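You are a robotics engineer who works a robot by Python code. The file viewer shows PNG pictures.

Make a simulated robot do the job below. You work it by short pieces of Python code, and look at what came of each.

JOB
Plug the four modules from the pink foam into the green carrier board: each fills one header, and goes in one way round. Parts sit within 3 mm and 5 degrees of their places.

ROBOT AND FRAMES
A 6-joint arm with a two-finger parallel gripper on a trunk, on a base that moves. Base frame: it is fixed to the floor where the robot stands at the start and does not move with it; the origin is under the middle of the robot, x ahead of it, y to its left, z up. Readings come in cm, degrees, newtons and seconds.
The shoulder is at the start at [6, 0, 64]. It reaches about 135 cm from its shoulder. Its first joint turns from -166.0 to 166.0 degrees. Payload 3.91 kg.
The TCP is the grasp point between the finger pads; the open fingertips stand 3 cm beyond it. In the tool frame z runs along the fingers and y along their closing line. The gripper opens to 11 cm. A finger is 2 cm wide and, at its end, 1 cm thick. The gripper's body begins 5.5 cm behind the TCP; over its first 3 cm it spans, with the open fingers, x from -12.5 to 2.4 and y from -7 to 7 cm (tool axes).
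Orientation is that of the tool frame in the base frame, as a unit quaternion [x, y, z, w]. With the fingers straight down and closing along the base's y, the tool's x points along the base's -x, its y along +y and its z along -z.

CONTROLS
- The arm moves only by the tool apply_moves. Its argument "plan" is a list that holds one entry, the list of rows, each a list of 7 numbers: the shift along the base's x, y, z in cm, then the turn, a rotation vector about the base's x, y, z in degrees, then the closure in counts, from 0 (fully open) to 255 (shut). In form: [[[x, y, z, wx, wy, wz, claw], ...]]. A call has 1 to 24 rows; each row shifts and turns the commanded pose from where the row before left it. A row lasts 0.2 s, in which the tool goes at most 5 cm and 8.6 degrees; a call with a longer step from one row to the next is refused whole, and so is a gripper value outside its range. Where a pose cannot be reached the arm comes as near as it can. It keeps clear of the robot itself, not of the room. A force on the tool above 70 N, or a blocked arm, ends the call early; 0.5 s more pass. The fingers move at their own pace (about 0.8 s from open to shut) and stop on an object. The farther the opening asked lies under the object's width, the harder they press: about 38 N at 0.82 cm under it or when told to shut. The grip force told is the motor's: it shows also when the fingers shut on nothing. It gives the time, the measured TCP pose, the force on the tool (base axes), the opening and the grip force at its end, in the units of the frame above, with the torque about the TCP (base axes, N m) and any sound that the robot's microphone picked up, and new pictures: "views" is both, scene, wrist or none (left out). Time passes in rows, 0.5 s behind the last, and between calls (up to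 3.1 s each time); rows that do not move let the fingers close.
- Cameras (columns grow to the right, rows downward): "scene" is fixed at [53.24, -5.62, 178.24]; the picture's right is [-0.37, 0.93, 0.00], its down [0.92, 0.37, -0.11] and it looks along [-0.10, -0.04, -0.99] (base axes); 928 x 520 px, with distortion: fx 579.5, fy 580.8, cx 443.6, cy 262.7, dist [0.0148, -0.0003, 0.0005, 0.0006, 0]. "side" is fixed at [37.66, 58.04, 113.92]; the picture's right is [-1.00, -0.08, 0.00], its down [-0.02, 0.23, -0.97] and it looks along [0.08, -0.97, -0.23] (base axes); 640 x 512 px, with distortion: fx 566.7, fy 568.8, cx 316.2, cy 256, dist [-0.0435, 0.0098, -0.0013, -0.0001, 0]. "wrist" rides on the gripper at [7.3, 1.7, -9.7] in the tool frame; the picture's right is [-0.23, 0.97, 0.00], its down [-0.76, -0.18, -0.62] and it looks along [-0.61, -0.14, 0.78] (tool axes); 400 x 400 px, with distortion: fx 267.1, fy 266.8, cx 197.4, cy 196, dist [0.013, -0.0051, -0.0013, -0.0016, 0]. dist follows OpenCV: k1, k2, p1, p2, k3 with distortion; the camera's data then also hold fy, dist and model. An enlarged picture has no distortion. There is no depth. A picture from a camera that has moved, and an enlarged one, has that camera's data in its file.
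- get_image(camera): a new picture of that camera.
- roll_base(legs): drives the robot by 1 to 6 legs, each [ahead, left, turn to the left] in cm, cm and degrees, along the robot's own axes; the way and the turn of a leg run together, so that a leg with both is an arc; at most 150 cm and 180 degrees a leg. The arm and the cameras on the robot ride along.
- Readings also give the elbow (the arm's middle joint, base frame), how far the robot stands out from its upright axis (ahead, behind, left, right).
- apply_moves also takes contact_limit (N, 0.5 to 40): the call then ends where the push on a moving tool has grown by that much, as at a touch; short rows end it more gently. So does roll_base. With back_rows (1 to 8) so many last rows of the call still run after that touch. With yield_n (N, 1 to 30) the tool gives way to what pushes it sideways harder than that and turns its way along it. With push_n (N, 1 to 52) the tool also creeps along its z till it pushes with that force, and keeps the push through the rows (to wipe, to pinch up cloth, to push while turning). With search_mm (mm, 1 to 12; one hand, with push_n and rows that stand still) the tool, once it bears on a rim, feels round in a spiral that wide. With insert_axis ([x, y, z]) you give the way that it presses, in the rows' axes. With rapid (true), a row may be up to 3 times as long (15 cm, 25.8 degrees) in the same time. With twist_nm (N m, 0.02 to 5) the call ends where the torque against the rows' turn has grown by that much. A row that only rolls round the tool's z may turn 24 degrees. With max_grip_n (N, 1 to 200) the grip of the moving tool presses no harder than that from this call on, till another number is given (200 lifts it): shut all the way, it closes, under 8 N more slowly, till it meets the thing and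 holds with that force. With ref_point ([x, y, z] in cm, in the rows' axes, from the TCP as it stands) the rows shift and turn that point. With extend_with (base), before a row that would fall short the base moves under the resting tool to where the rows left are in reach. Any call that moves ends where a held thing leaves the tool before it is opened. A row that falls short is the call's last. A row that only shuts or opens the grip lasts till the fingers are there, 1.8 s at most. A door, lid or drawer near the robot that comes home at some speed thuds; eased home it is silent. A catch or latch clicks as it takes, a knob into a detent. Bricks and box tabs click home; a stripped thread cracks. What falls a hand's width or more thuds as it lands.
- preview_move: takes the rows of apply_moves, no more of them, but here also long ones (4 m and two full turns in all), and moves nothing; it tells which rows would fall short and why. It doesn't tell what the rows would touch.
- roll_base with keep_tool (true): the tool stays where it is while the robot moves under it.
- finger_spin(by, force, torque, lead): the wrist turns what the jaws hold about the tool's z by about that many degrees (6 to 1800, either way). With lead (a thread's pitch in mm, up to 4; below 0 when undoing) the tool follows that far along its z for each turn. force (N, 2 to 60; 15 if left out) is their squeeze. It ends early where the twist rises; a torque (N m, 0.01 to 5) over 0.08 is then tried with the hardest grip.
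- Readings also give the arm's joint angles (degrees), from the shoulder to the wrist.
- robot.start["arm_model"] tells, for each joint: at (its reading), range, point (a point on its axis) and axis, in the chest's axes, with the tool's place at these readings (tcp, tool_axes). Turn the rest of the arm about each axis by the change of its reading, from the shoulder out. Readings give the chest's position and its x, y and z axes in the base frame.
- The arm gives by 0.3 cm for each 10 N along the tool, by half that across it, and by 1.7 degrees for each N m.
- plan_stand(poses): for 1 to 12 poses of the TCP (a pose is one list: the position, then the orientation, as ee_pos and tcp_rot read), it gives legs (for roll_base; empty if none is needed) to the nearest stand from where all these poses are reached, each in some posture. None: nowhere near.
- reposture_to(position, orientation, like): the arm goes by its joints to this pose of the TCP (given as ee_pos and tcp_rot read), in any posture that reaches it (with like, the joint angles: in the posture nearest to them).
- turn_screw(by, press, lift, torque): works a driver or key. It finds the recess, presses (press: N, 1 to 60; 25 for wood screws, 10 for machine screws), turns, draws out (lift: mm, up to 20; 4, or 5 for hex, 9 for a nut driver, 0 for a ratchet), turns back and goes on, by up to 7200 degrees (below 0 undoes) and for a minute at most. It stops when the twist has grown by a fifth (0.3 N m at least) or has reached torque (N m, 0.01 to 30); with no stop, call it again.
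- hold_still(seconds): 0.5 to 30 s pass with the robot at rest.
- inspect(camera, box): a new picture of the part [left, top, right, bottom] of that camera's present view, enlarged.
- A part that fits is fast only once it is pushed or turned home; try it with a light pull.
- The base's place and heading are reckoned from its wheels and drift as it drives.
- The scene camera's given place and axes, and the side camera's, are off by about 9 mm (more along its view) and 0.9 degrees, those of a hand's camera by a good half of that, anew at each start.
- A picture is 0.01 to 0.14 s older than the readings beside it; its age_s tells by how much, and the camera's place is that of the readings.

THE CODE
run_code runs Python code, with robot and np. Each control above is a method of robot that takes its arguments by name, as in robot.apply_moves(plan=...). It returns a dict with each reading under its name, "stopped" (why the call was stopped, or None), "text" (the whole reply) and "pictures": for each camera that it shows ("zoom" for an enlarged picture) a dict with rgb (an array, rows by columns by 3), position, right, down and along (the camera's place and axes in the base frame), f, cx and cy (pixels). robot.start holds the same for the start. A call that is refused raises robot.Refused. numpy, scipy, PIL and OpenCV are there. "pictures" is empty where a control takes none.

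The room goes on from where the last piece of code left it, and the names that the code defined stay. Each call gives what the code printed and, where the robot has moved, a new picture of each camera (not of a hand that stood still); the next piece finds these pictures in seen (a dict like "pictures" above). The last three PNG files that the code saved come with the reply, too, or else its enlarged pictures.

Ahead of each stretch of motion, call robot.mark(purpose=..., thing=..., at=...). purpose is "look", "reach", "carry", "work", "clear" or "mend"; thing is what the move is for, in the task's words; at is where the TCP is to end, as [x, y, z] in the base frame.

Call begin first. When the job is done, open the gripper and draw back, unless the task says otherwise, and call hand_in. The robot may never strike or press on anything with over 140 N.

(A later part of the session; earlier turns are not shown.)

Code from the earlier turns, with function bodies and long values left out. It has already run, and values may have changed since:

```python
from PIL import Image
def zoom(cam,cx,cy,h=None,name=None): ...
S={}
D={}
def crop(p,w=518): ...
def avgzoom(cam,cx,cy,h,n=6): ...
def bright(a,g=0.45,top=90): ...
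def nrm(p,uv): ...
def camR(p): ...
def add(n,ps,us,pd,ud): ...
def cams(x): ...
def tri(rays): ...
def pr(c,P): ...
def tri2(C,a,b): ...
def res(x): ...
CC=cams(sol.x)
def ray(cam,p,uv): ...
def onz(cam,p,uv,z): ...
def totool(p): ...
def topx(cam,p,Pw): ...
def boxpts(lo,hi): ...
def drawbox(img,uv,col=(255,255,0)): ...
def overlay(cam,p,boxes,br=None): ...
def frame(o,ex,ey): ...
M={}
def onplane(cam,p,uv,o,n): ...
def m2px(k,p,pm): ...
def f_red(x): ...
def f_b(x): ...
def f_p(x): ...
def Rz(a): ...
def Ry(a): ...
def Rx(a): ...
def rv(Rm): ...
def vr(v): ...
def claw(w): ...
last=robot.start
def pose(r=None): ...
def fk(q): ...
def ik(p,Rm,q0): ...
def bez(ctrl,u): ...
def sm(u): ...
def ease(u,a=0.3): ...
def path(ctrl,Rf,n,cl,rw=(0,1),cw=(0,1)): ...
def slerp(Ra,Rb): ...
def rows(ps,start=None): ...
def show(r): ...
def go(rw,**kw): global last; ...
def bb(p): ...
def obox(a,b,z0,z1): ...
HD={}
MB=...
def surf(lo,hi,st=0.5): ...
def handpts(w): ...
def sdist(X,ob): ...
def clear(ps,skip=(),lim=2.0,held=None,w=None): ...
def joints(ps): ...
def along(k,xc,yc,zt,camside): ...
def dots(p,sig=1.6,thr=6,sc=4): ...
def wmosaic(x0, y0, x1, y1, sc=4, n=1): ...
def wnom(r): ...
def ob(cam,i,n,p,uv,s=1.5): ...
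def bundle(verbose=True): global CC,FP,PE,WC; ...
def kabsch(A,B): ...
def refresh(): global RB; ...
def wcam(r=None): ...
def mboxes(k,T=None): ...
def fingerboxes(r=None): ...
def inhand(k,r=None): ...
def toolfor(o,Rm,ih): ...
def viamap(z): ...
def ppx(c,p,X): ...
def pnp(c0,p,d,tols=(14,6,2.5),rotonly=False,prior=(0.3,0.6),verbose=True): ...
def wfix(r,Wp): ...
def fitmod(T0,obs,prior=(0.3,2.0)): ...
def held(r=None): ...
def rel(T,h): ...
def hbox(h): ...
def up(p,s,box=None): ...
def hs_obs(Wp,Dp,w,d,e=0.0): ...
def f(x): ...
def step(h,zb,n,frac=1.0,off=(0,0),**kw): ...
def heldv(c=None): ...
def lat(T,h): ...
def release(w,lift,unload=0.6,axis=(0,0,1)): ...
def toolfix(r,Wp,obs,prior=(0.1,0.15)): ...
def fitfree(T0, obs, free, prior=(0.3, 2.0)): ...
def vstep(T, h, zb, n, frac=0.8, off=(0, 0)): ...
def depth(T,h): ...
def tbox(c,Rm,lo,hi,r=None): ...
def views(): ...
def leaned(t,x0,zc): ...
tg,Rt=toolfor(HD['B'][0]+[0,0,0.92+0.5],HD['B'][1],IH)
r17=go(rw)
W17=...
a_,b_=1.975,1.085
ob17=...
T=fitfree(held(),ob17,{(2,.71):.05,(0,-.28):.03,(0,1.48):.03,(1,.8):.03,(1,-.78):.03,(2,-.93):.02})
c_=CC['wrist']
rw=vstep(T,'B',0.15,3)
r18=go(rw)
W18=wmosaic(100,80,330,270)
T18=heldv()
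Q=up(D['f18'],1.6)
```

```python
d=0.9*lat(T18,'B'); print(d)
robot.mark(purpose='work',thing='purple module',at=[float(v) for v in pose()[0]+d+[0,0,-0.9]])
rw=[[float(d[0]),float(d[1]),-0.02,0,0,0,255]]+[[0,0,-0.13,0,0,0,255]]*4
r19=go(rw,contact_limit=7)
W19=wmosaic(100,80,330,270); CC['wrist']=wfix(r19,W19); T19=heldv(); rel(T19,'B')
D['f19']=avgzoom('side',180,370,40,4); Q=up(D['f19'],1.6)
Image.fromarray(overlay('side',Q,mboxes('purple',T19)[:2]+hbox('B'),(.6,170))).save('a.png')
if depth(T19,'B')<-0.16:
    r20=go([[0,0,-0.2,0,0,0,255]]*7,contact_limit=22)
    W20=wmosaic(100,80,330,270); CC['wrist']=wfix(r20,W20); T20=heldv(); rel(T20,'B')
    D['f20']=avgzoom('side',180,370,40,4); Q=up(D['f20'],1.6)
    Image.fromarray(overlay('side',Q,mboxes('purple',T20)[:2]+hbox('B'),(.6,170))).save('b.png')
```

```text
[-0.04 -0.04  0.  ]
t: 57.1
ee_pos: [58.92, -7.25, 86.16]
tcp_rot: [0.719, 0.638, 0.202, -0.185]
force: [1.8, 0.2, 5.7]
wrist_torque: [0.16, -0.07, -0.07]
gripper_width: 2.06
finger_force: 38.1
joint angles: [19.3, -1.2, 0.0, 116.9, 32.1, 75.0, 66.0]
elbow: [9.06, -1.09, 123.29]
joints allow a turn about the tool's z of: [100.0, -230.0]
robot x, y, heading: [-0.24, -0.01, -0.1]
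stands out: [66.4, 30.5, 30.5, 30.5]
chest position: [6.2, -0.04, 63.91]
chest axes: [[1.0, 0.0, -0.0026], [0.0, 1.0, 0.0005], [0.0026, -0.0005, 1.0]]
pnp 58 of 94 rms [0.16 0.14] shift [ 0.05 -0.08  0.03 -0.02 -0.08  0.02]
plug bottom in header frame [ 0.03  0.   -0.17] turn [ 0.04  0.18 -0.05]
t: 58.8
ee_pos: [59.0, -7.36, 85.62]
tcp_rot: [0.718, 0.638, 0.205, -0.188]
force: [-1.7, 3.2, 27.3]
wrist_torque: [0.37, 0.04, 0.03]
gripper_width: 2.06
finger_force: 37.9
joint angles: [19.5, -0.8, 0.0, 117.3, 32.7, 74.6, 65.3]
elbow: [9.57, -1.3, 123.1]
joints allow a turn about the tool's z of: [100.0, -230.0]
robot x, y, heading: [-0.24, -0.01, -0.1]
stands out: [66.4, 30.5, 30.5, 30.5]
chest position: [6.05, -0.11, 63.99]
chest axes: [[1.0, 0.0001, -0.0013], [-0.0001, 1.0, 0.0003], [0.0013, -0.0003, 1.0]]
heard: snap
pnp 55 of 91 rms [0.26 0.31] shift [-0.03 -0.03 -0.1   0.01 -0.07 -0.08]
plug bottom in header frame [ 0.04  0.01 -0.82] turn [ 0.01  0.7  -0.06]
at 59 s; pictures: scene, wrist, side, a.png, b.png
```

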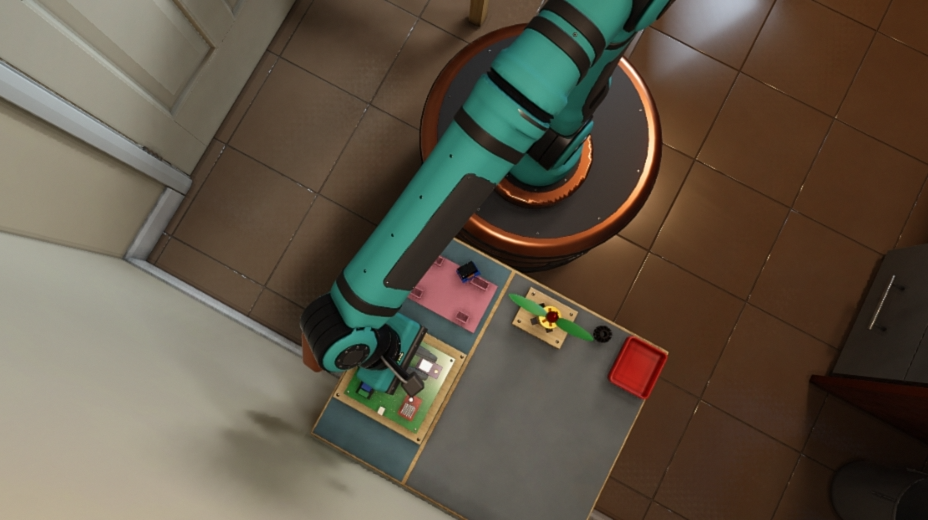

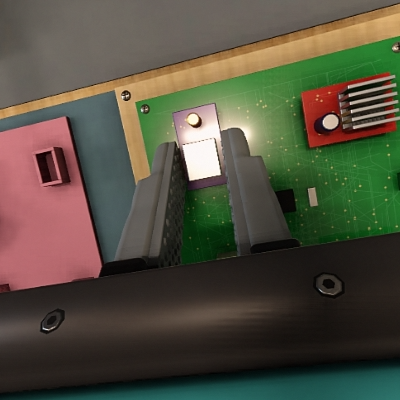

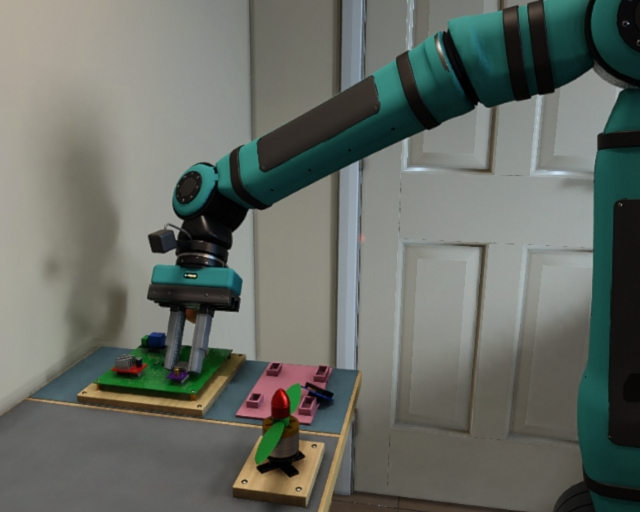

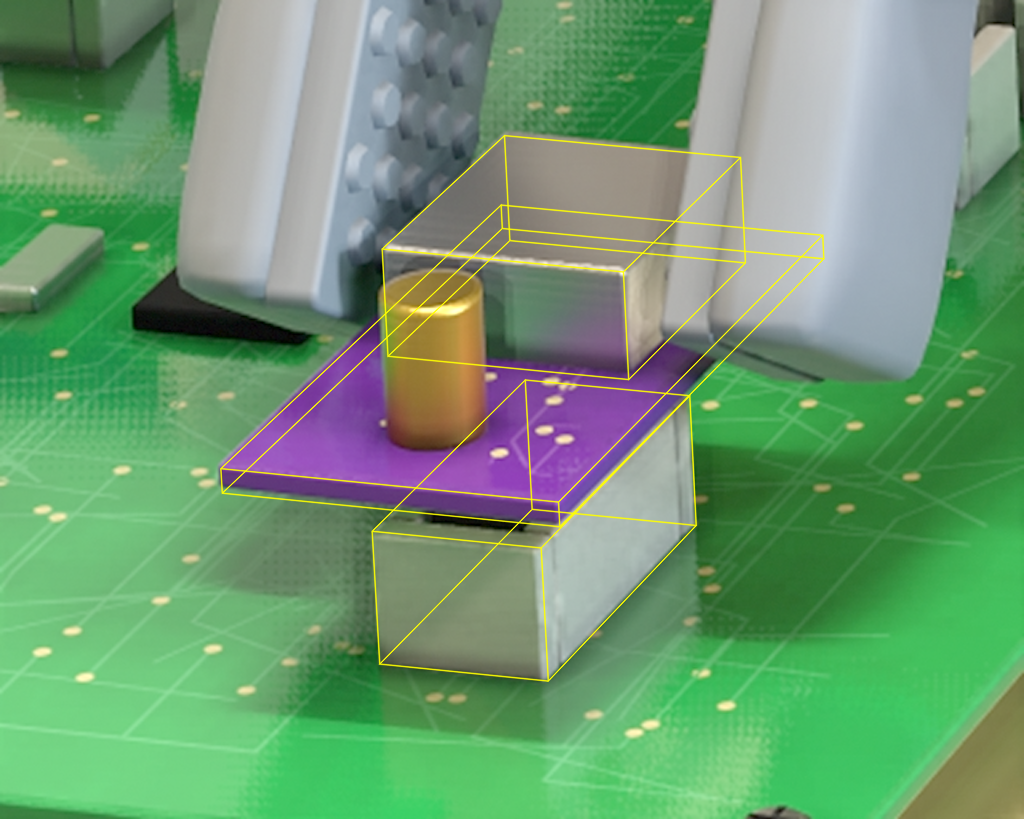

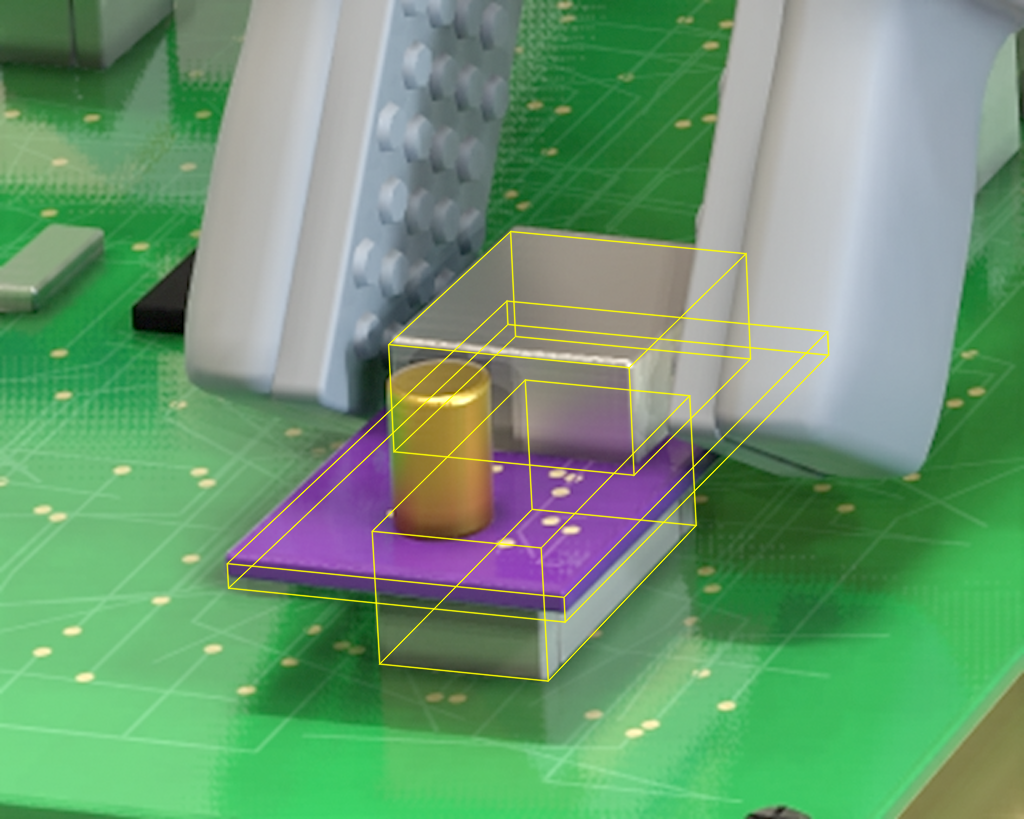

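```python
M['purple']=(HD['B'][0]+[0,0,.16],HD['B'][1])
print(M['blue'][0],np.degrees(np.arccos(M['blue'][1][2,2])))
for yc,zt,w in [(0.0,-0.5,4.1),(0.2,-0.5,4.1),(0.35,-0.52,4.1),(0.5,-0.55,4.1)]:
    g,Rg=along('blue',0,yc,zt,1); print('pcb',yc,zt,w,end=' '); clear([(g,Rg,claw(w))],lim=1.0,skip=('blue',))
g,Rg=along('blue',0,-0.1,0.12,1); print('top',end=' '); clear([(g,Rg,claw(3.7))],lim=1.0,skip=('blue',))
D['blue3']=avgzoom('side',318,393,44,3); Image.fromarray(overlay('side',D['blue3'],mboxes('blue'),(.6,160))).save('a.png')
```

```text
[42.07 -5.18 81.38] 32.552503051677824
pcb 0.0 -0.5 4.1 [(-0.02, ('fingers', 'foam'), 0), (0.35, ('fingers', 'table'), 0), (0.95, ('fingers', 'pockB'), 0)]
pcb 0.2 -0.5 4.1 [(0.09, ('fingers', 'foam'), 0), (0.46, ('fingers', 'table'), 0), (0.88, ('fingers', 'pockB'), 0)]
pcb 0.35 -0.52 4.1 [(0.15, ('fingers', 'foam'), 0), (0.52, ('fingers', 'table'), 0), (0.83, ('fingers', 'pockB'), 0)]
pcb 0.5 -0.55 4.1 [(0.21, ('fingers', 'foam'), 0), (0.58, ('fingers', 'table'), 0), (0.77, ('fingers', 'pockB'), 0)]
top [(0.45, ('fingers', 'foam'), 0), (0.82, ('fingers', 'table'), 0)]
at 59 s; pictures: a.png
```

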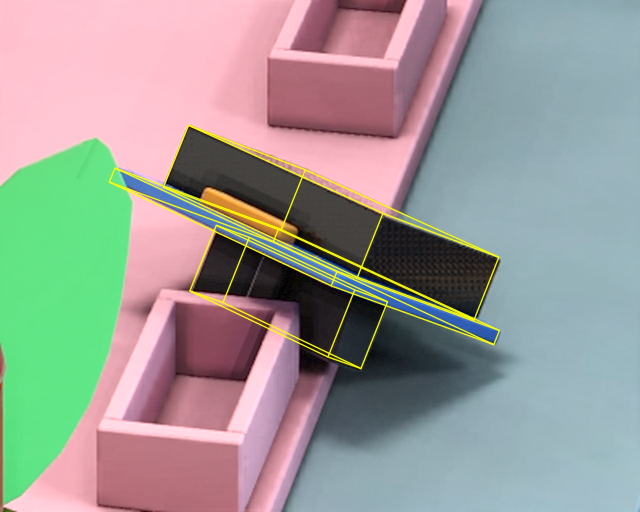

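```python
g,Rg=along('blue',0,0.42,-0.52,1); n_=M['blue'][1][:,2]; pre=g+2.2*n_; c=claw(4.15)
p1=pose()[0]+[0,0,2.8]; Ra=pose()[1]
mk=lambda p1,Ra: path([p1,p1+[-2,0,2],pre+[3,0,5],pre+3*n_,pre],slerp(Ra,Rg),14,(claw(3.0),c),rw=(0,0.85),cw=(0.2,0.6))
ps=mk(p1,Ra); rw=rows(ps,(p1,Ra)); print(np.abs(np.array(rw)).max(0)); joints(ps); clear(ps,lim=3); clear([(g,Rg,c)],lim=3,skip=('blue',))
pv=robot.preview_move(plan=[[[0,0,2.8,0,0,0,180]]+rw+rows([(g,Rg,c)],(pre,Rg))])['text']; print(pv)
```

```text
[  2.11   0.24   1.04   0.02   0.03   3.56 185.  ]
q end [ 28.91 -24.85   0.   137.61  35.61  65.08  86.86] min [ 19.44 -25.11   0.   115.35  32.35  65.08  67.63] max [ 29.56  -1.93   0.   137.61  35.61  76.9   87.33] step [1.42 2.67 0.   2.34 0.53 1.16 2.5 ] elbow [-12.14   9.97 119.72]
[(1.14, ('fingers', 'blue1'), 13), (1.62, ('fingers', 'purple1'), 0), (1.73, ('fingers', 'blue0'), 13), (2.04, ('fingers', 'foam'), 13), (2.11, ('fingers', 'blue2'), 13), (2.17, ('fingers', 'pockR'), 13), (2.25, ('fingers', 'purple0'), 0), (2.41, ('fingers', 'table'), 13), (2.51, ('fingers', 'pockB'), 13), (2.52, ('fingers', 'hB'), 0), (2.63, ('fingers', 'purple2'), 0)]
[(0.19, ('fingers', 'foam'), 0), (0.56, ('fingers', 'table'), 0), (0.83, ('fingers', 'pockB'), 0), (1.93, ('fingers', 'pockR'), 0), (2.92, ('orange', 'table'), 0)]
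every row is in reach
at 59 s; pictures: scene, wrist, side
```

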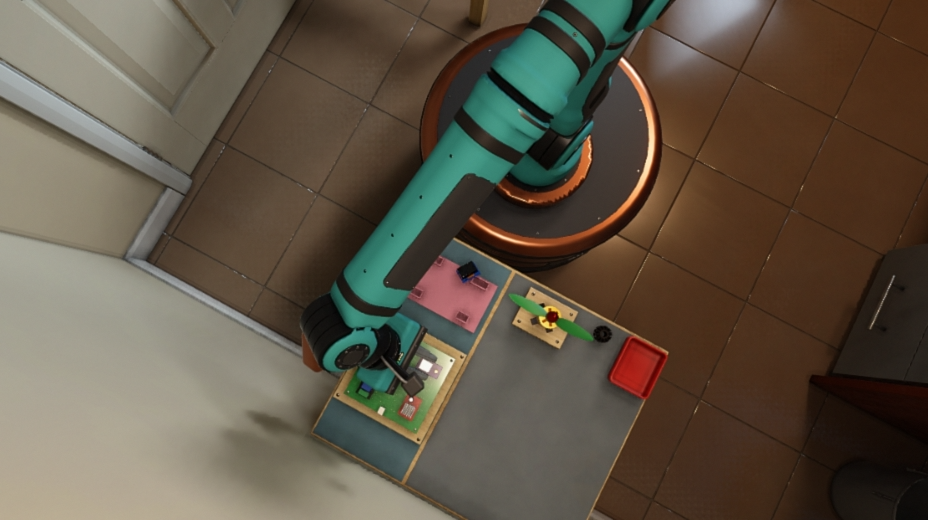

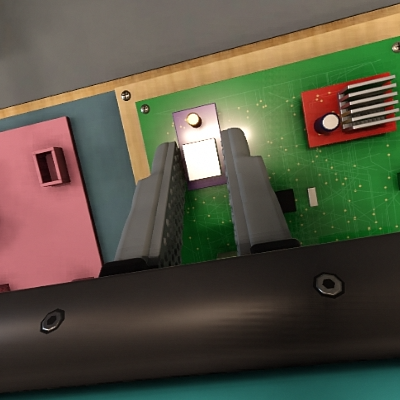

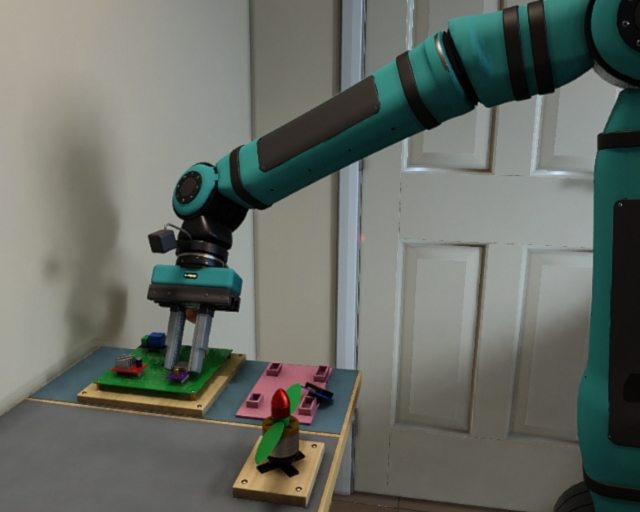

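```python
rwc=release(3.0,2.8,unload=1.0)
robot.mark(purpose='clear',thing='purple module',at=[float(v) for v in p1])
r=go(rwc)
p1,Ra=pose()
if not r['stopped'] and r['gripper_width']>2.7:
    robot.mark(purpose='reach',thing='blue module',at=[float(v) for v in g])
    r21=go(rows(mk(p1,Ra))); print('err',pose()[1].T@(pose()[0]-pre),rv(pose()[1]@Rg.T))
    CC['wrist']=wcam()
    W21=wmosaic(100,60,300,220); S['f21']=avgzoom('scene',462,264,56,3)
    Image.fromarray(overlay('wrist',W21,mboxes('blue')[:2]+fingerboxes(),(.7,220))).save('a.png')
    Image.fromarray(overlay('scene',S['f21'],mboxes('blue')[:2]+fingerboxes(),(.8,200))).save('b.png')
    D['f21']=avgzoom('side',322,380,70,3); Image.fromarray(overlay('side',D['f21'],mboxes('blue')[:2]+fingerboxes(),(.8,200))).save('c.png')
```

```text
t: 61.0
ee_pos: [58.99, -7.24, 88.42]
tcp_rot: [0.719, 0.639, 0.202, -0.187]
force: [-0.9, 0.5, 0.5]
wrist_torque: [0.01, -0.03, -0.03]
gripper_width: 2.95
finger_force: 0.1
joint angles: [19.2, -1.9, 0.0, 115.1, 31.8, 77.2, 67.4]
elbow: [8.52, -0.87, 123.29]
joints allow a turn about the tool's z of: [100.0, -240.0]
robot x, y, heading: [-0.24, -0.01, -0.1]
stands out: [66.5, 30.5, 30.5, 30.5]
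chest position: [6.27, 0.04, 63.95]
chest axes: [[1.0, 0.0, -0.0027], [0.0, 1.0, 0.0006], [0.0027, -0.0006, 1.0]]
t: 64.2
ee_pos: [40.57, -6.87, 85.59]
tcp_rot: [0.872, 0.402, 0.253, -0.121]
force: [-0.2, -0.2, 0.5]
wrist_torque: [-0.04, 0.03, -0.01]
gripper_width: 4.13
finger_force: 0.0
joint angles: [29.1, -25.0, 0.0, 137.5, 35.5, 65.4, 86.8]
elbow: [-12.12, 10.1, 119.54]
joints allow a turn about the tool's z of: [80.0, -260.0]
robot x, y, heading: [-0.24, -0.01, -0.1]
stands out: [44.6, 30.5, 30.5, 30.5]
chest position: [6.13, -0.04, 64.04]
chest axes: [[1.0, 0.0, -0.0009], [0.0, 1.0, -0.0001], [0.0009, 0.0001, 1.0]]
err [-0.06 -0.06 -0.09] [0.09 0.09 0.11]
at 64 s; pictures: scene, wrist, side, a.png, b.png, c.png
```

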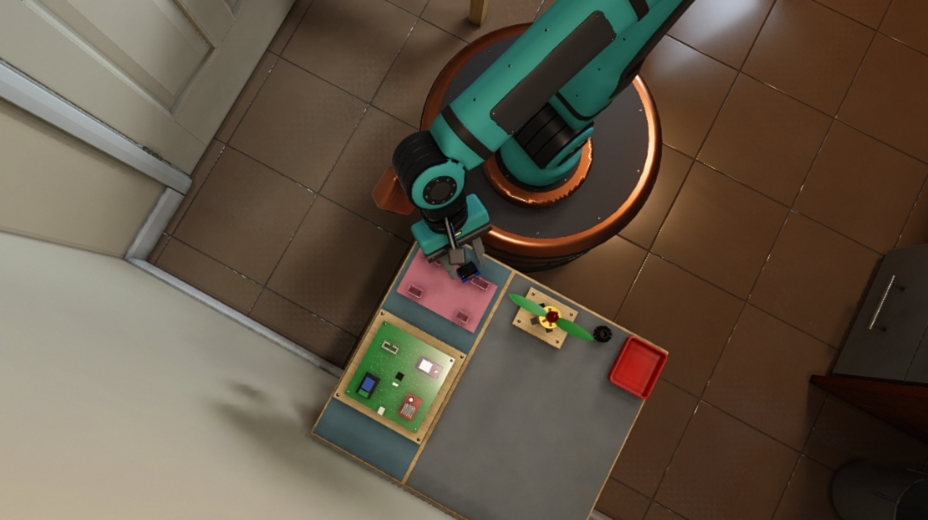

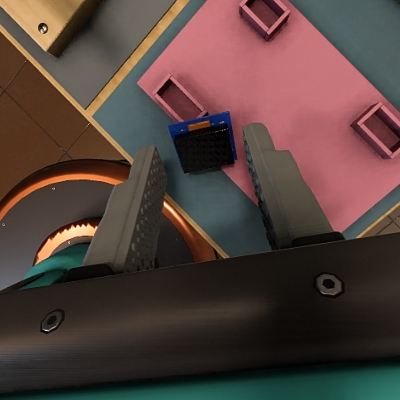

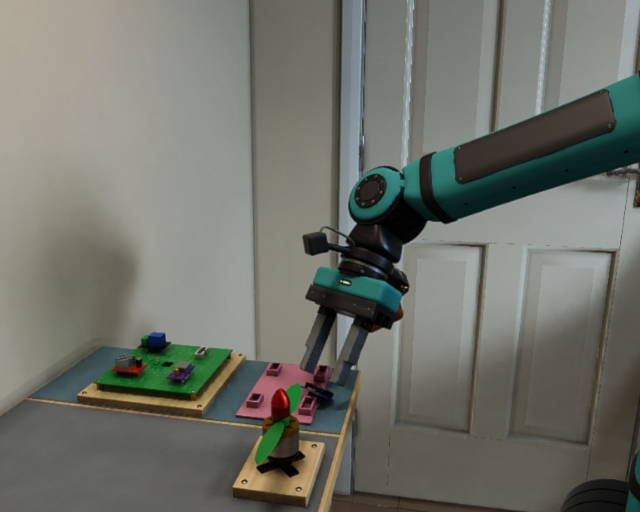

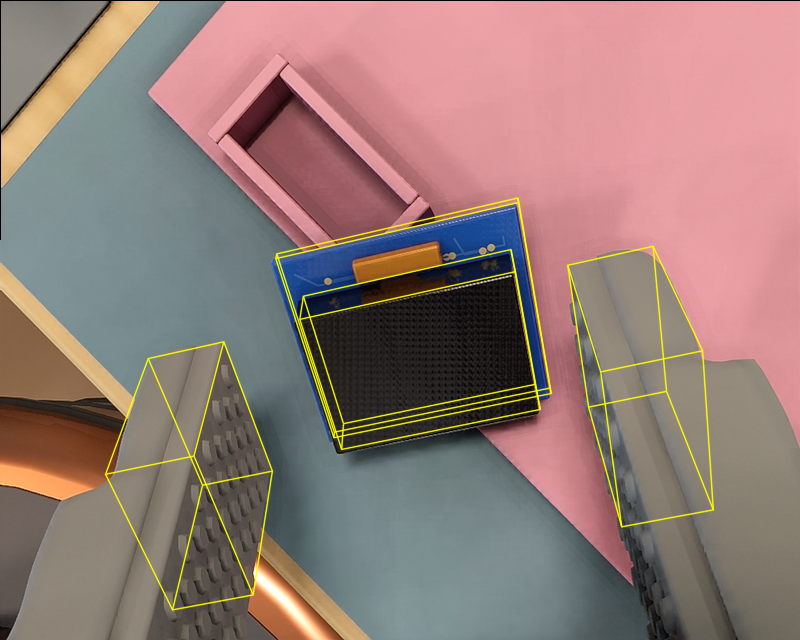

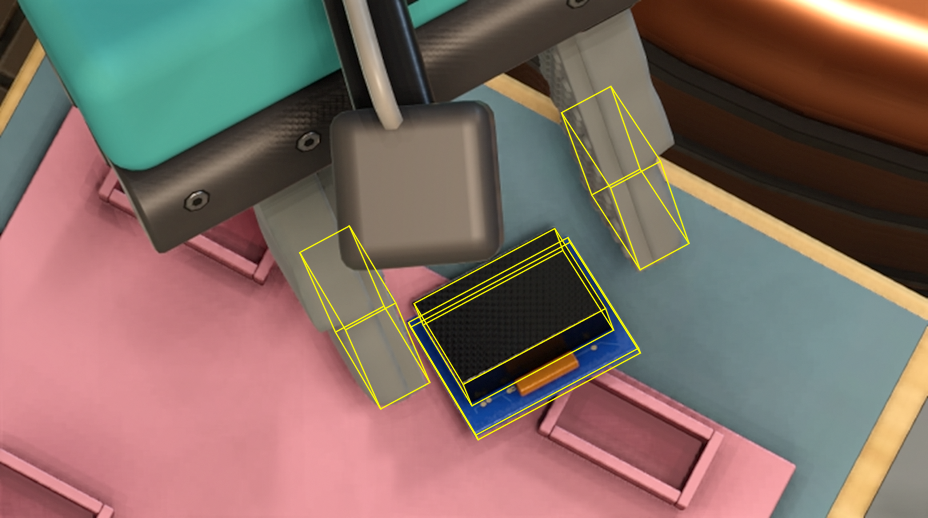

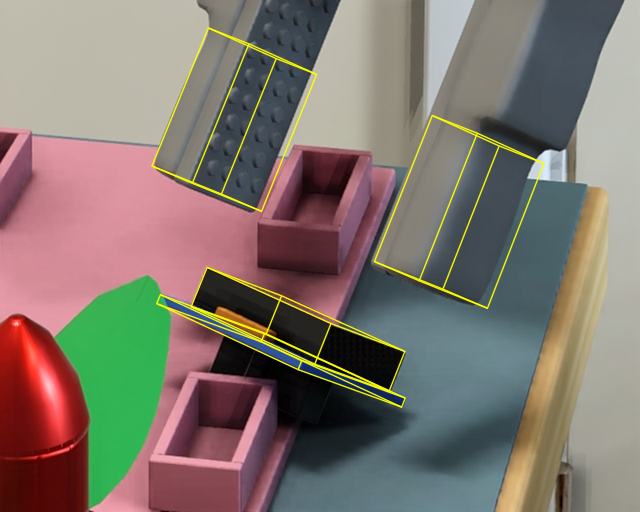

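```python
g2=g+0.06*n_
ps=path([pose()[0],g2],slerp(pose()[1],Rg),5,(c,c))
r=go(rows(ps),contact_limit=5)
print('err',pose()[1].T@(pose()[0]-g2),rv(pose()[1]@Rg.T))
if not r['stopped']:
    r=go([[0,0,0,0,0,0,255]])
r22=last; CC['wrist']=wcam()
W22=wmosaic(110,80,290,220); D['f22']=avgzoom('side',318,390,50,3)
Image.fromarray(overlay('wrist',W22,mboxes('blue')[:2],(.7,220))).save('a.png')
Image.fromarray(overlay('side',D['f22'],mboxes('blue')[:2],(.7,200))).save('b.png')
IH=inhand('blue'); IH=(IH[0]*[1,0,1],IH[1]); print(IH[0],rv(IH[1]))
Mblue0=M.pop('blue')
tg,Rt=toolfor(HD['A'][0]+[0,0,0.92+0.5],HD['A'][1],IH)
p0,Ra=pose()
ps=path([p0,p0+[-0.8,-1,6],p0+[4,-2,7.5],tg+[-1,0,4],tg+[0,0,2],tg],slerp(Ra,Rt),23,(255,255),rw=(0.1,0.98))
rw=rows(ps); print(np.abs(np.array(rw)).max(0),np.linalg.norm(np.array(rw)[:,3:6],axis=1).max()); joints(ps); clear(ps,held=('blue',*IH),w=3.37,lim=4)
pv=robot.preview_move(plan=[rw])['text']; print(pv)
```

```text
t: 65.7
ee_pos: [41.62, -6.01, 83.77]
tcp_rot: [0.872, 0.402, 0.253, -0.121]
force: [-0.2, -0.4, 1.1]
wrist_torque: [0.0, 0.0, -0.01]
gripper_width: 4.13
finger_force: 0.1
joint angles: [26.9, -23.7, 0.0, 138.8, 36.3, 62.2, 87.0]
elbow: [-11.4, 9.05, 120.04]
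joints allow a turn about the tool's z of: [80.0, -260.0]
robot x, y, heading: [-0.24, -0.01, -0.1]
stands out: [45.5, 30.5, 30.5, 30.5]
chest position: [6.14, -0.04, 64.04]
chest axes: [[1.0, 0.0, -0.001], [0.0, 1.0, 0.0], [0.001, 0.0, 1.0]]
err [0.09 0.19 0.02] [0.09 0.09 0.11]
t: 66.4
ee_pos: [41.57, -6.01, 83.8]
tcp_rot: [0.874, 0.4, 0.252, -0.115]
force: [-0.4, 0.7, -0.5]
mean force: [0.18, -0.18, -0.18]
wrist_torque: [0.01, -0.01, -0.01]
gripper_width: 3.26
finger_force: 37.9
joint angles: [26.7, -24.0, 0.0, 138.9, 36.0, 61.7, 87.5]
elbow: [-11.88, 8.93, 120.07]
joints allow a turn about the tool's z of: [80.0, -260.0]
robot x, y, heading: [-0.24, -0.01, -0.1]
stands out: [45.2, 30.5, 30.5, 30.5]
chest position: [6.13, -0.04, 64.04]
chest axes: [[1.0, 0.0, -0.0009], [0.0, 1.0, -0.0001], [0.0009, 0.0001, 1.0]]
[-0.48 -0.    2.56] [-126.96 -126.73   -0.08]
[  1.33   0.48   0.99   2.27   0.91   7.39 255.  ] 7.784860007030548
q end [ 13.8   -3.66   0.   115.31   0.55  68.03  -6.93] min [ 13.8  -24.19   0.   114.04   0.55  61.65  -6.93] max [ 26.97  -3.66   0.   138.78  35.88  75.74  87.88] step [1.   1.82 0.   2.28 2.37 2.15 5.98] elbow [  6.8   -0.24 123.45]
[(0.1, ('held', 'pockB'), 0), (0.11, ('held', 'foam'), 0), (0.41, ('fingers', 'foam'), 0), (0.48, ('held', 'table'), 0), (0.51, ('held', 'hA'), 22), (0.55, ('fingers', 'pockB'), 0), (0.78, ('fingers', 'table'), 0), (1.04, ('fingers', 'hA'), 22), (1.46, ('held', 'board'), 22), (1.9, ('fingers', 'board'), 22), (2.1, ('fingers', 'pockR'), 0), (2.46, ('held', 'pockR'), 2), (2.58, ('held', 'wood'), 22), (2.67, ('fingers', 'purple0'), 22), (3.02, ('fingers', 'wood'), 22), (3.03, ('fingers', 'purple1'), 22), (3.2, ('orange', 'table'), 0), (3.55, ('fingers', 'hB'), 22), (3.71, ('held', 'purple0'), 22), (3.74, ('fingers',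 'pock4'), 0), (3.79, ('fingers', 'purple2'), 22), (3.84, ('held', 'relay0'), 22)]
every row is in reach
at 66 s; pictures: scene, wrist, side, a.png, b.png
```

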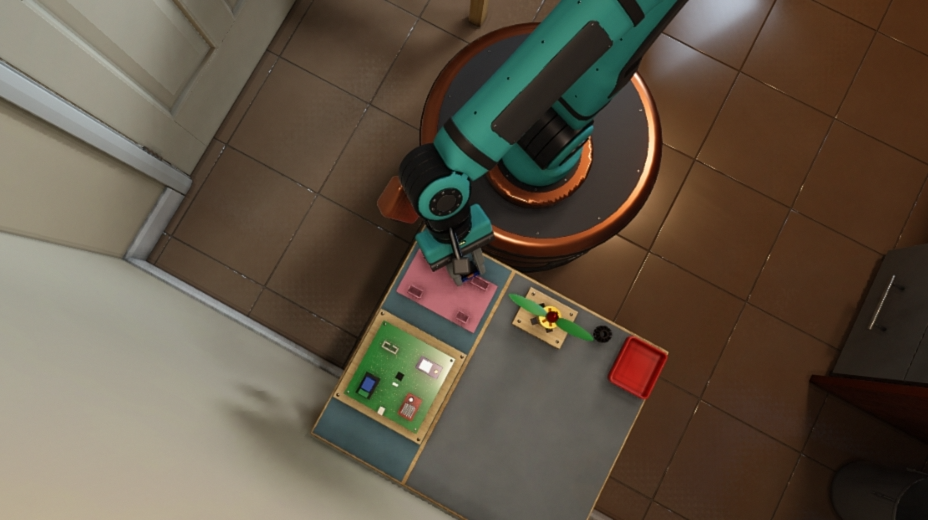

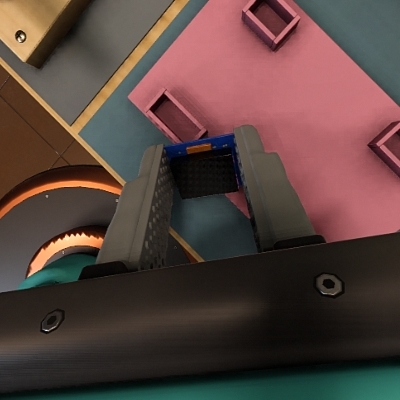

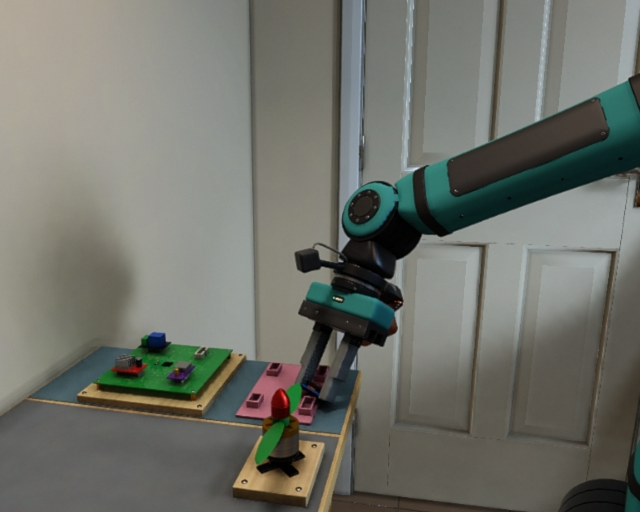

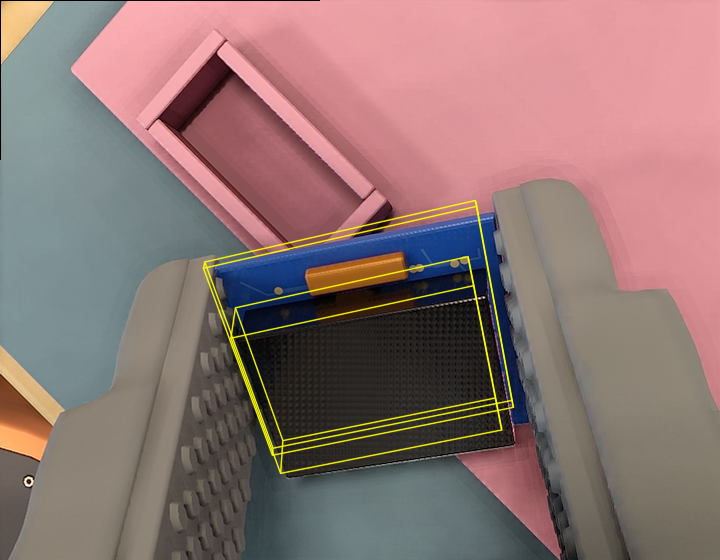

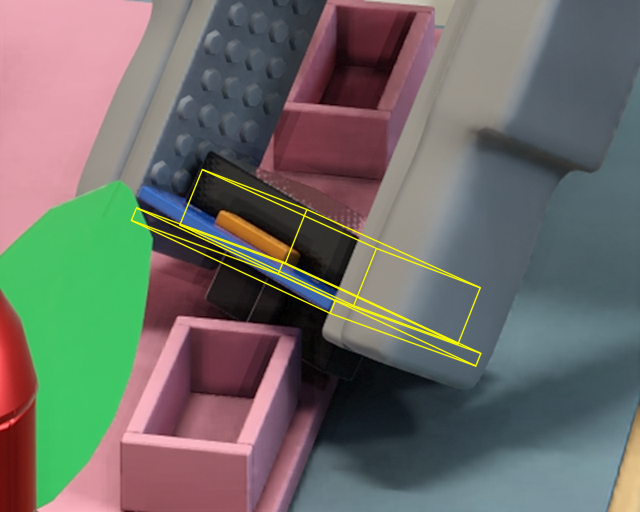

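```python
ob22=[('wrist',W22,(1.68,1.49,0),(494,217)),('wrist',W22,(-1.68,1.49,0),(212,271)),('wrist',W22,(1.47,.87,.71),(486,297)),('wrist',W22,(-1.47,.87,.71),(244,341)),('wrist',W22,(1.47,-1.28,.71),(514,446)),('wrist',W22,(-1.47,-1.28,.71),(287,477)),
('side',D['f22'],(1.47,.87,.71),(208,151)),('side',D['f22'],(1.68,1.49,0),(143,186)),('side',D['f22'],(-1.68,1.49,0),(335,299)),('side',D['f22'],(1.05,.3,-.93),(205,297)),('side',D['f22'],(-1.05,-.3,-.93),(352,381))]
T=fitmod(Mblue0,ob22,prior=(0.5,8)); print(Mblue0[1].T@(T[0]-Mblue0[0]),rv(Mblue0[1].T@T[1]))
Image.fromarray(overlay('wrist',W22,mboxes('blue',T)[:2],(.7,220))).save('a.png')
Image.fromarray(overlay('side',up(D['f22'],1.6),mboxes('blue',T),(.6,180))).save('b.png')
t,Rm=pose(); IH=(Rm.T@(T[0]-t),Rm.T@T[1]); print(IH[0],'\n',IH[1])
for s in (-1,1): print('board end',s,[ (IH[0]+IH[1]@np.array([1.68*s,y,0])).round(2) for y in (-.5,1.45)])
tg,Rt=toolfor(HD['A'][0]+[0,0,0.92+0.5],HD['A'][1],IH)
ps=path([p0,p0+[-0.8,-1,6],p0+[4,-2,7.5],tg+[-1,0,4],tg+[0,0,2],tg],slerp(Ra,Rt),23,(255,255),rw=(0.1,0.98))
rw=rows(ps); print(np.linalg.norm(np.array(rw)[:,3:6],axis=1).max()); joints(ps); clear(ps,held=('blue',*IH),w=3.37,lim=3); clear([(tg-[0,0,1.26],Rt,255)],w=4.2,lim=2)
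pv=robot.preview_move(plan=[rw])['text']; print(pv)
```

```text
res px [[-2.8, 1.7], [5.0, 0.1], [-2.4, 1.6], [-4.4, 0.7], [-2.6, -0.0], [1.2, 2.0], [-0.4, -0.7], [-3.0, 1.3], [-5.0, -0.2], [-2.1, 1.2], [-1.0, -2.9]]
[ 0.14 -0.09  0.15] [-1.5  -4.24  0.03]
[-0.57 -0.02  2.42] 
 [[ 0.    1.    0.02]
 [ 1.   -0.   -0.07]
 [-0.07  0.02 -1.  ]]
board end -1 [array([-1.07, -1.7 ,  2.52]), array([ 0.88, -1.7 ,  2.56])]
board end 1 [array([-1.06,  1.65,  2.3 ]), array([0.89, 1.65, 2.34])]
7.843728056894762
q end [ 11.92  -3.29   0.   115.13  -4.13  69.    -3.31] min [ 11.92 -24.18   0.   113.67  -4.13  61.65  -3.31] max [ 26.93  -3.29   0.   138.78  35.88  76.95  87.88] step [1.13 1.88 0.   2.37 2.66 2.29 5.78] elbow [  7.18  -0.29 123.44]
[(0.16, ('held', 'foam'), 0), (0.24, ('held', 'pockB'), 0), (0.41, ('fingers', 'foam'), 0), (0.5, ('held', 'table'), 0), (0.51, ('held', 'hA'), 22), (0.55, ('fingers', 'pockB'), 0), (0.78, ('fingers', 'table'), 0), (0.81, ('fingers', 'hA'), 22), (1.46, ('held', 'board'), 22), (1.6, ('fingers', 'board'), 22), (2.1, ('fingers', 'pockR'), 0), (2.3, ('held', 'pockR'), 2), (2.58, ('held', 'wood'), 22), (2.61, ('fingers', 'purple0'), 22), (2.72, ('fingers', 'wood'), 22), (2.99, ('fingers', 'purple1'), 19)]
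[(0.31, ('fingers', 'board'), 0), (0.78, ('fingers', 'hA'), 0), (1.43, ('fingers', 'wood'), 0)]
every row is in reach
at 66 s; pictures: scene, wrist, side, a.png, b.png
```

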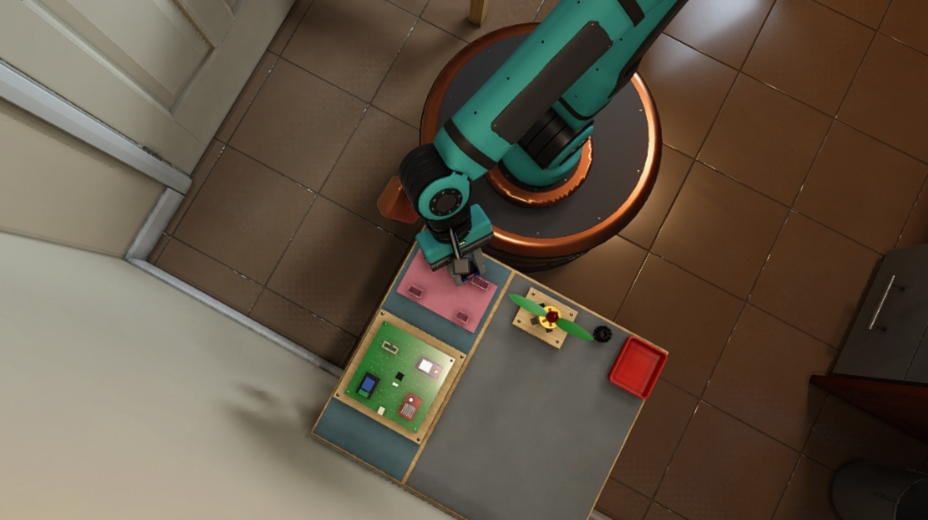

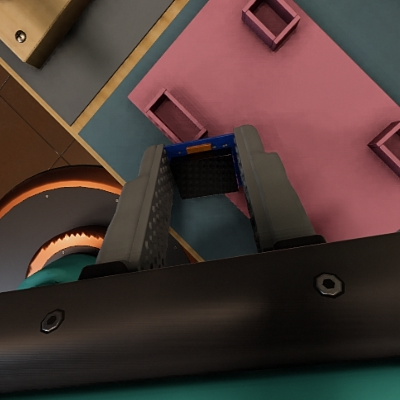

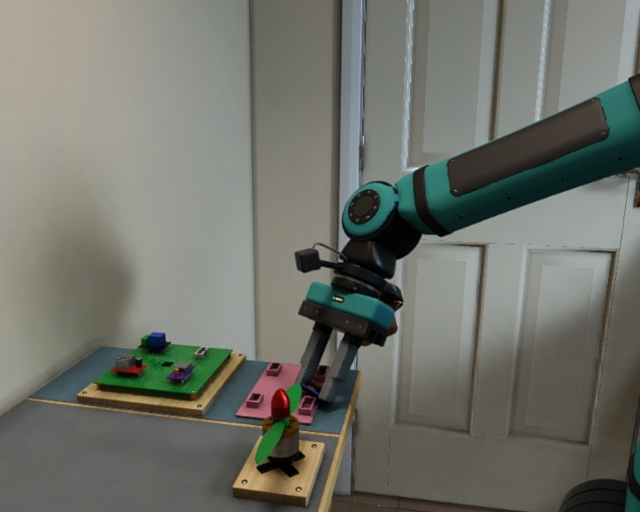

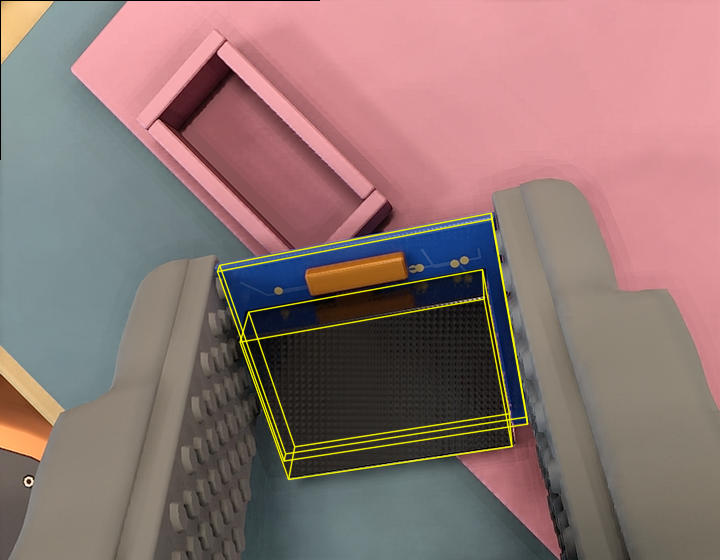

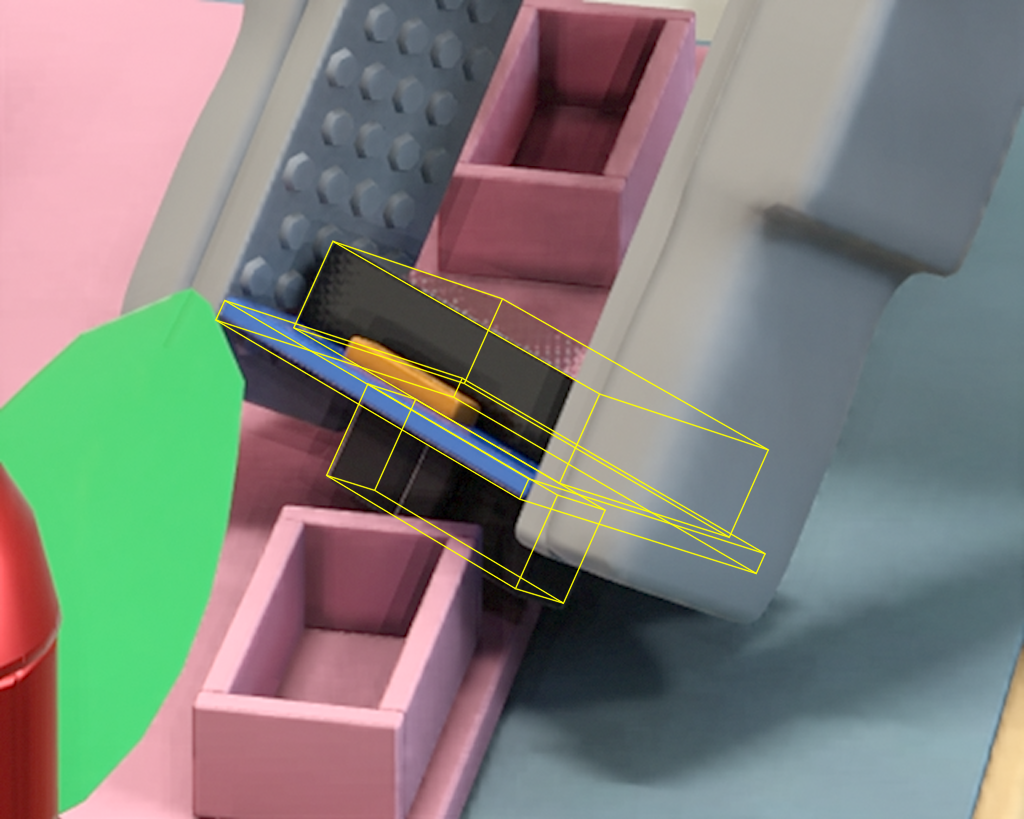

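```python
robot.mark(purpose='carry',thing='blue module',at=[float(v) for v in tg])
r23=go(rw); print('err',pose()[0]-tg,rv(pose()[1]@Rt.T))
if not r23['stopped']:
    W23=wmosaic(110,60,400,270); CC['wrist']=wfix(r23,W23)
    Image.fromarray(bright(W23['rgb'],.7,230)).save('a.png')
    D['f23']=avgzoom('side',200,342,44,4); Image.fromarray(bright(up(D['f23'],1.6)['rgb'],.6,170)).save('b.png')
```

```text
t: 71.3
ee_pos: [57.96, -12.46, 86.91]
tcp_rot: [0.063, 0.997, -0.035, -0.012]
force: [-0.2, 0.5, -0.1]
wrist_torque: [0.0, -0.02, -0.01]
gripper_width: 3.26
finger_force: 37.9
joint angles: [11.9, -3.6, 0.0, 115.3, -4.4, 69.0, -3.0]
elbow: [6.72, -0.04, 123.57]
joints allow a turn about the tool's z of: [170.0, -170.0]
robot x, y, heading: [-0.24, -0.01, -0.1]
stands out: [71.9, 30.5, 30.5, 30.5]
chest position: [6.28, 0.0, 63.9]
chest axes: [[1.0, 0.0, -0.0026], [0.0, 1.0, 0.0003], [0.0026, -0.0003, 1.0]]
err [-0.05 -0.03 -0.03] [-0.31  0.07 -0.13]
pnp 89 of 164 rms [0.31 0.26] shift [ 0.   -0.01 -0.12  0.12 -0.09  0.01]
at 71 s; pictures: scene, wrist, side, a.png, b.png
```

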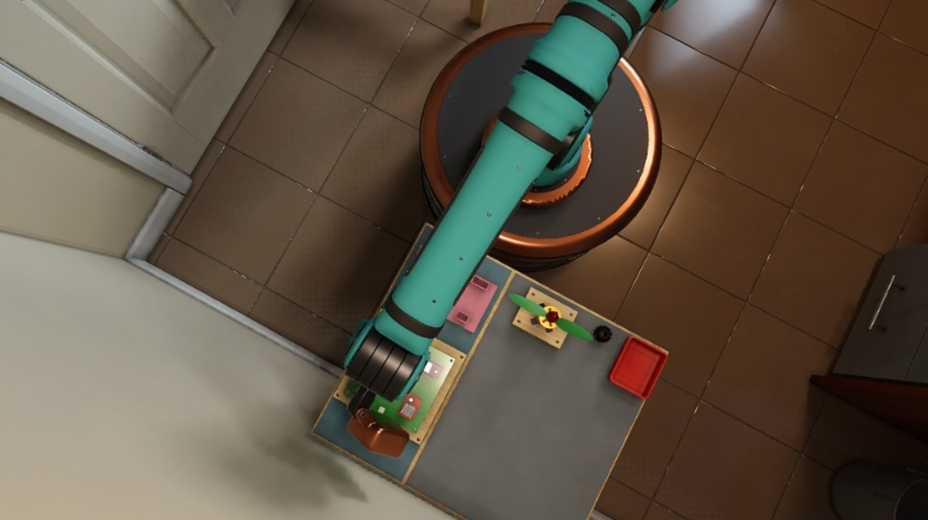

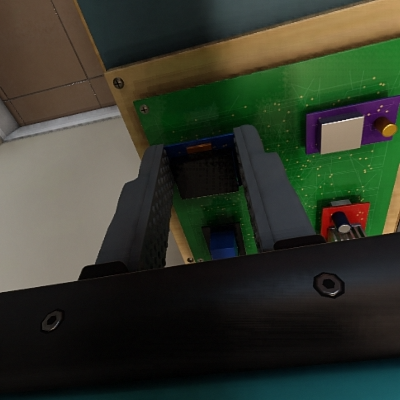

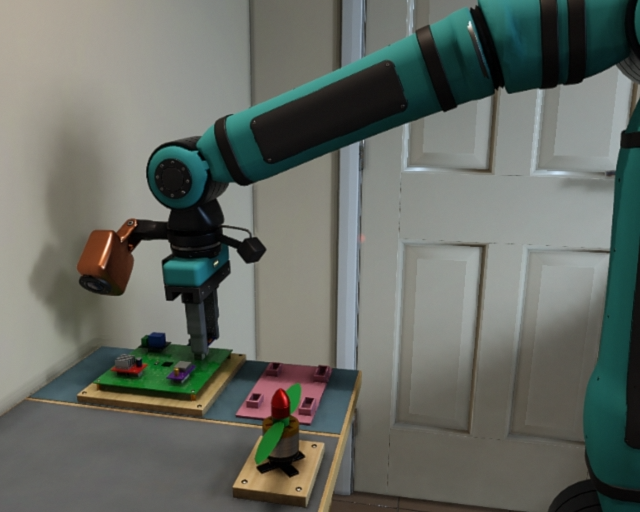

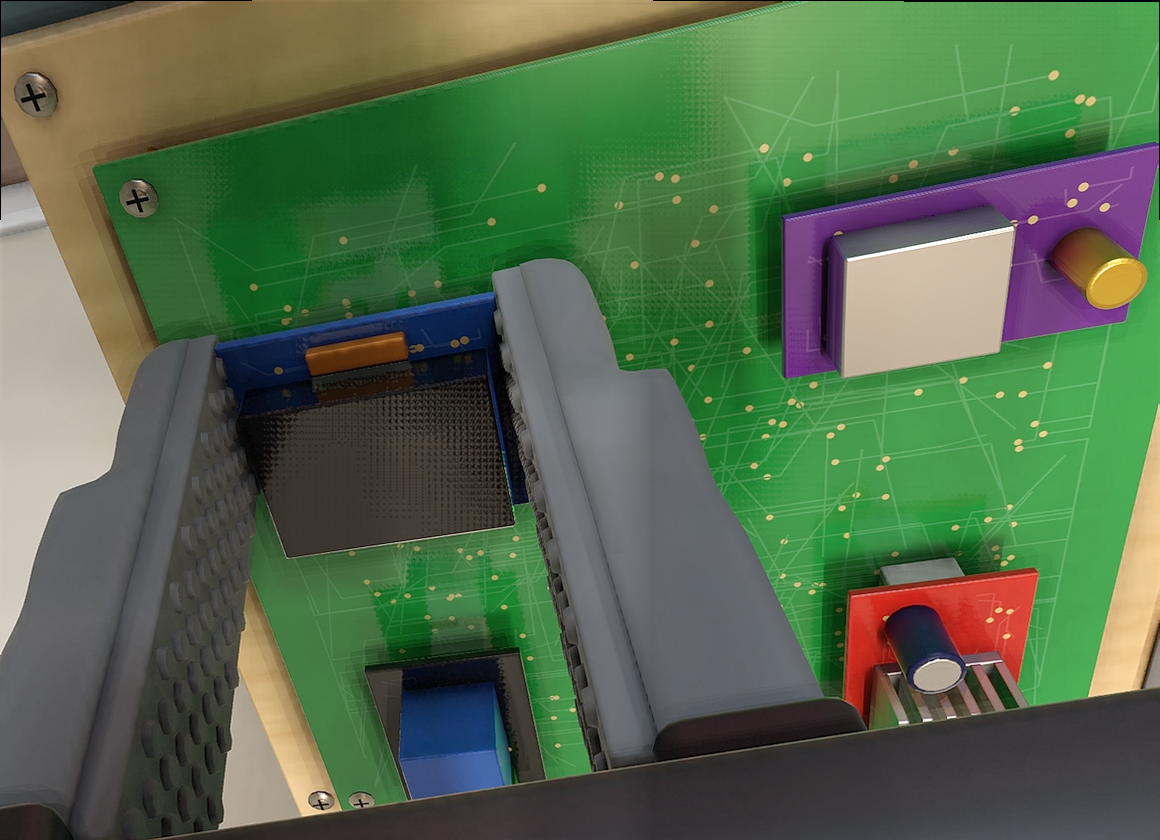

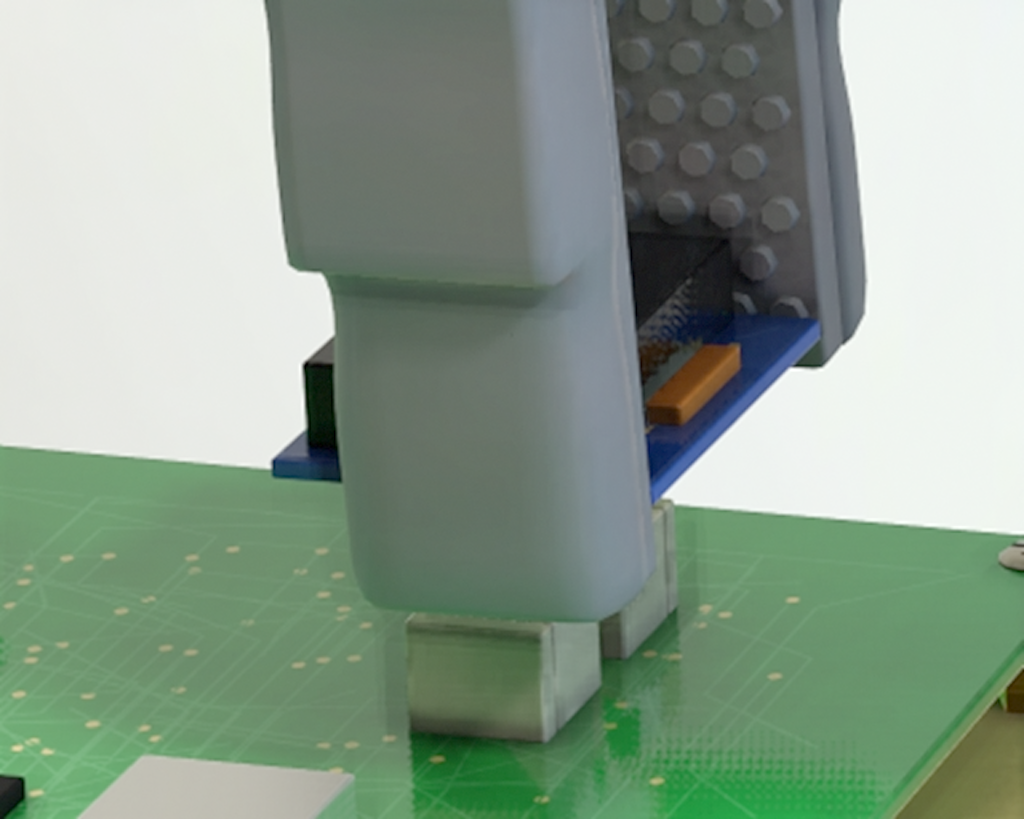

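```python
W23b=wmosaic(150,120,255,210,sc=6,n=2)
Q=up(D['f23'],2.5,(150,120,550,340))
W23u=up(W23b,1.8)
Image.fromarray(bright(W23u['rgb'],.55,150)).save('a.png'); Image.fromarray(bright(Q['rgb'],.55,130)).save('b.png')
```

```text
at 71 s; pictures: a.png, b.png
```

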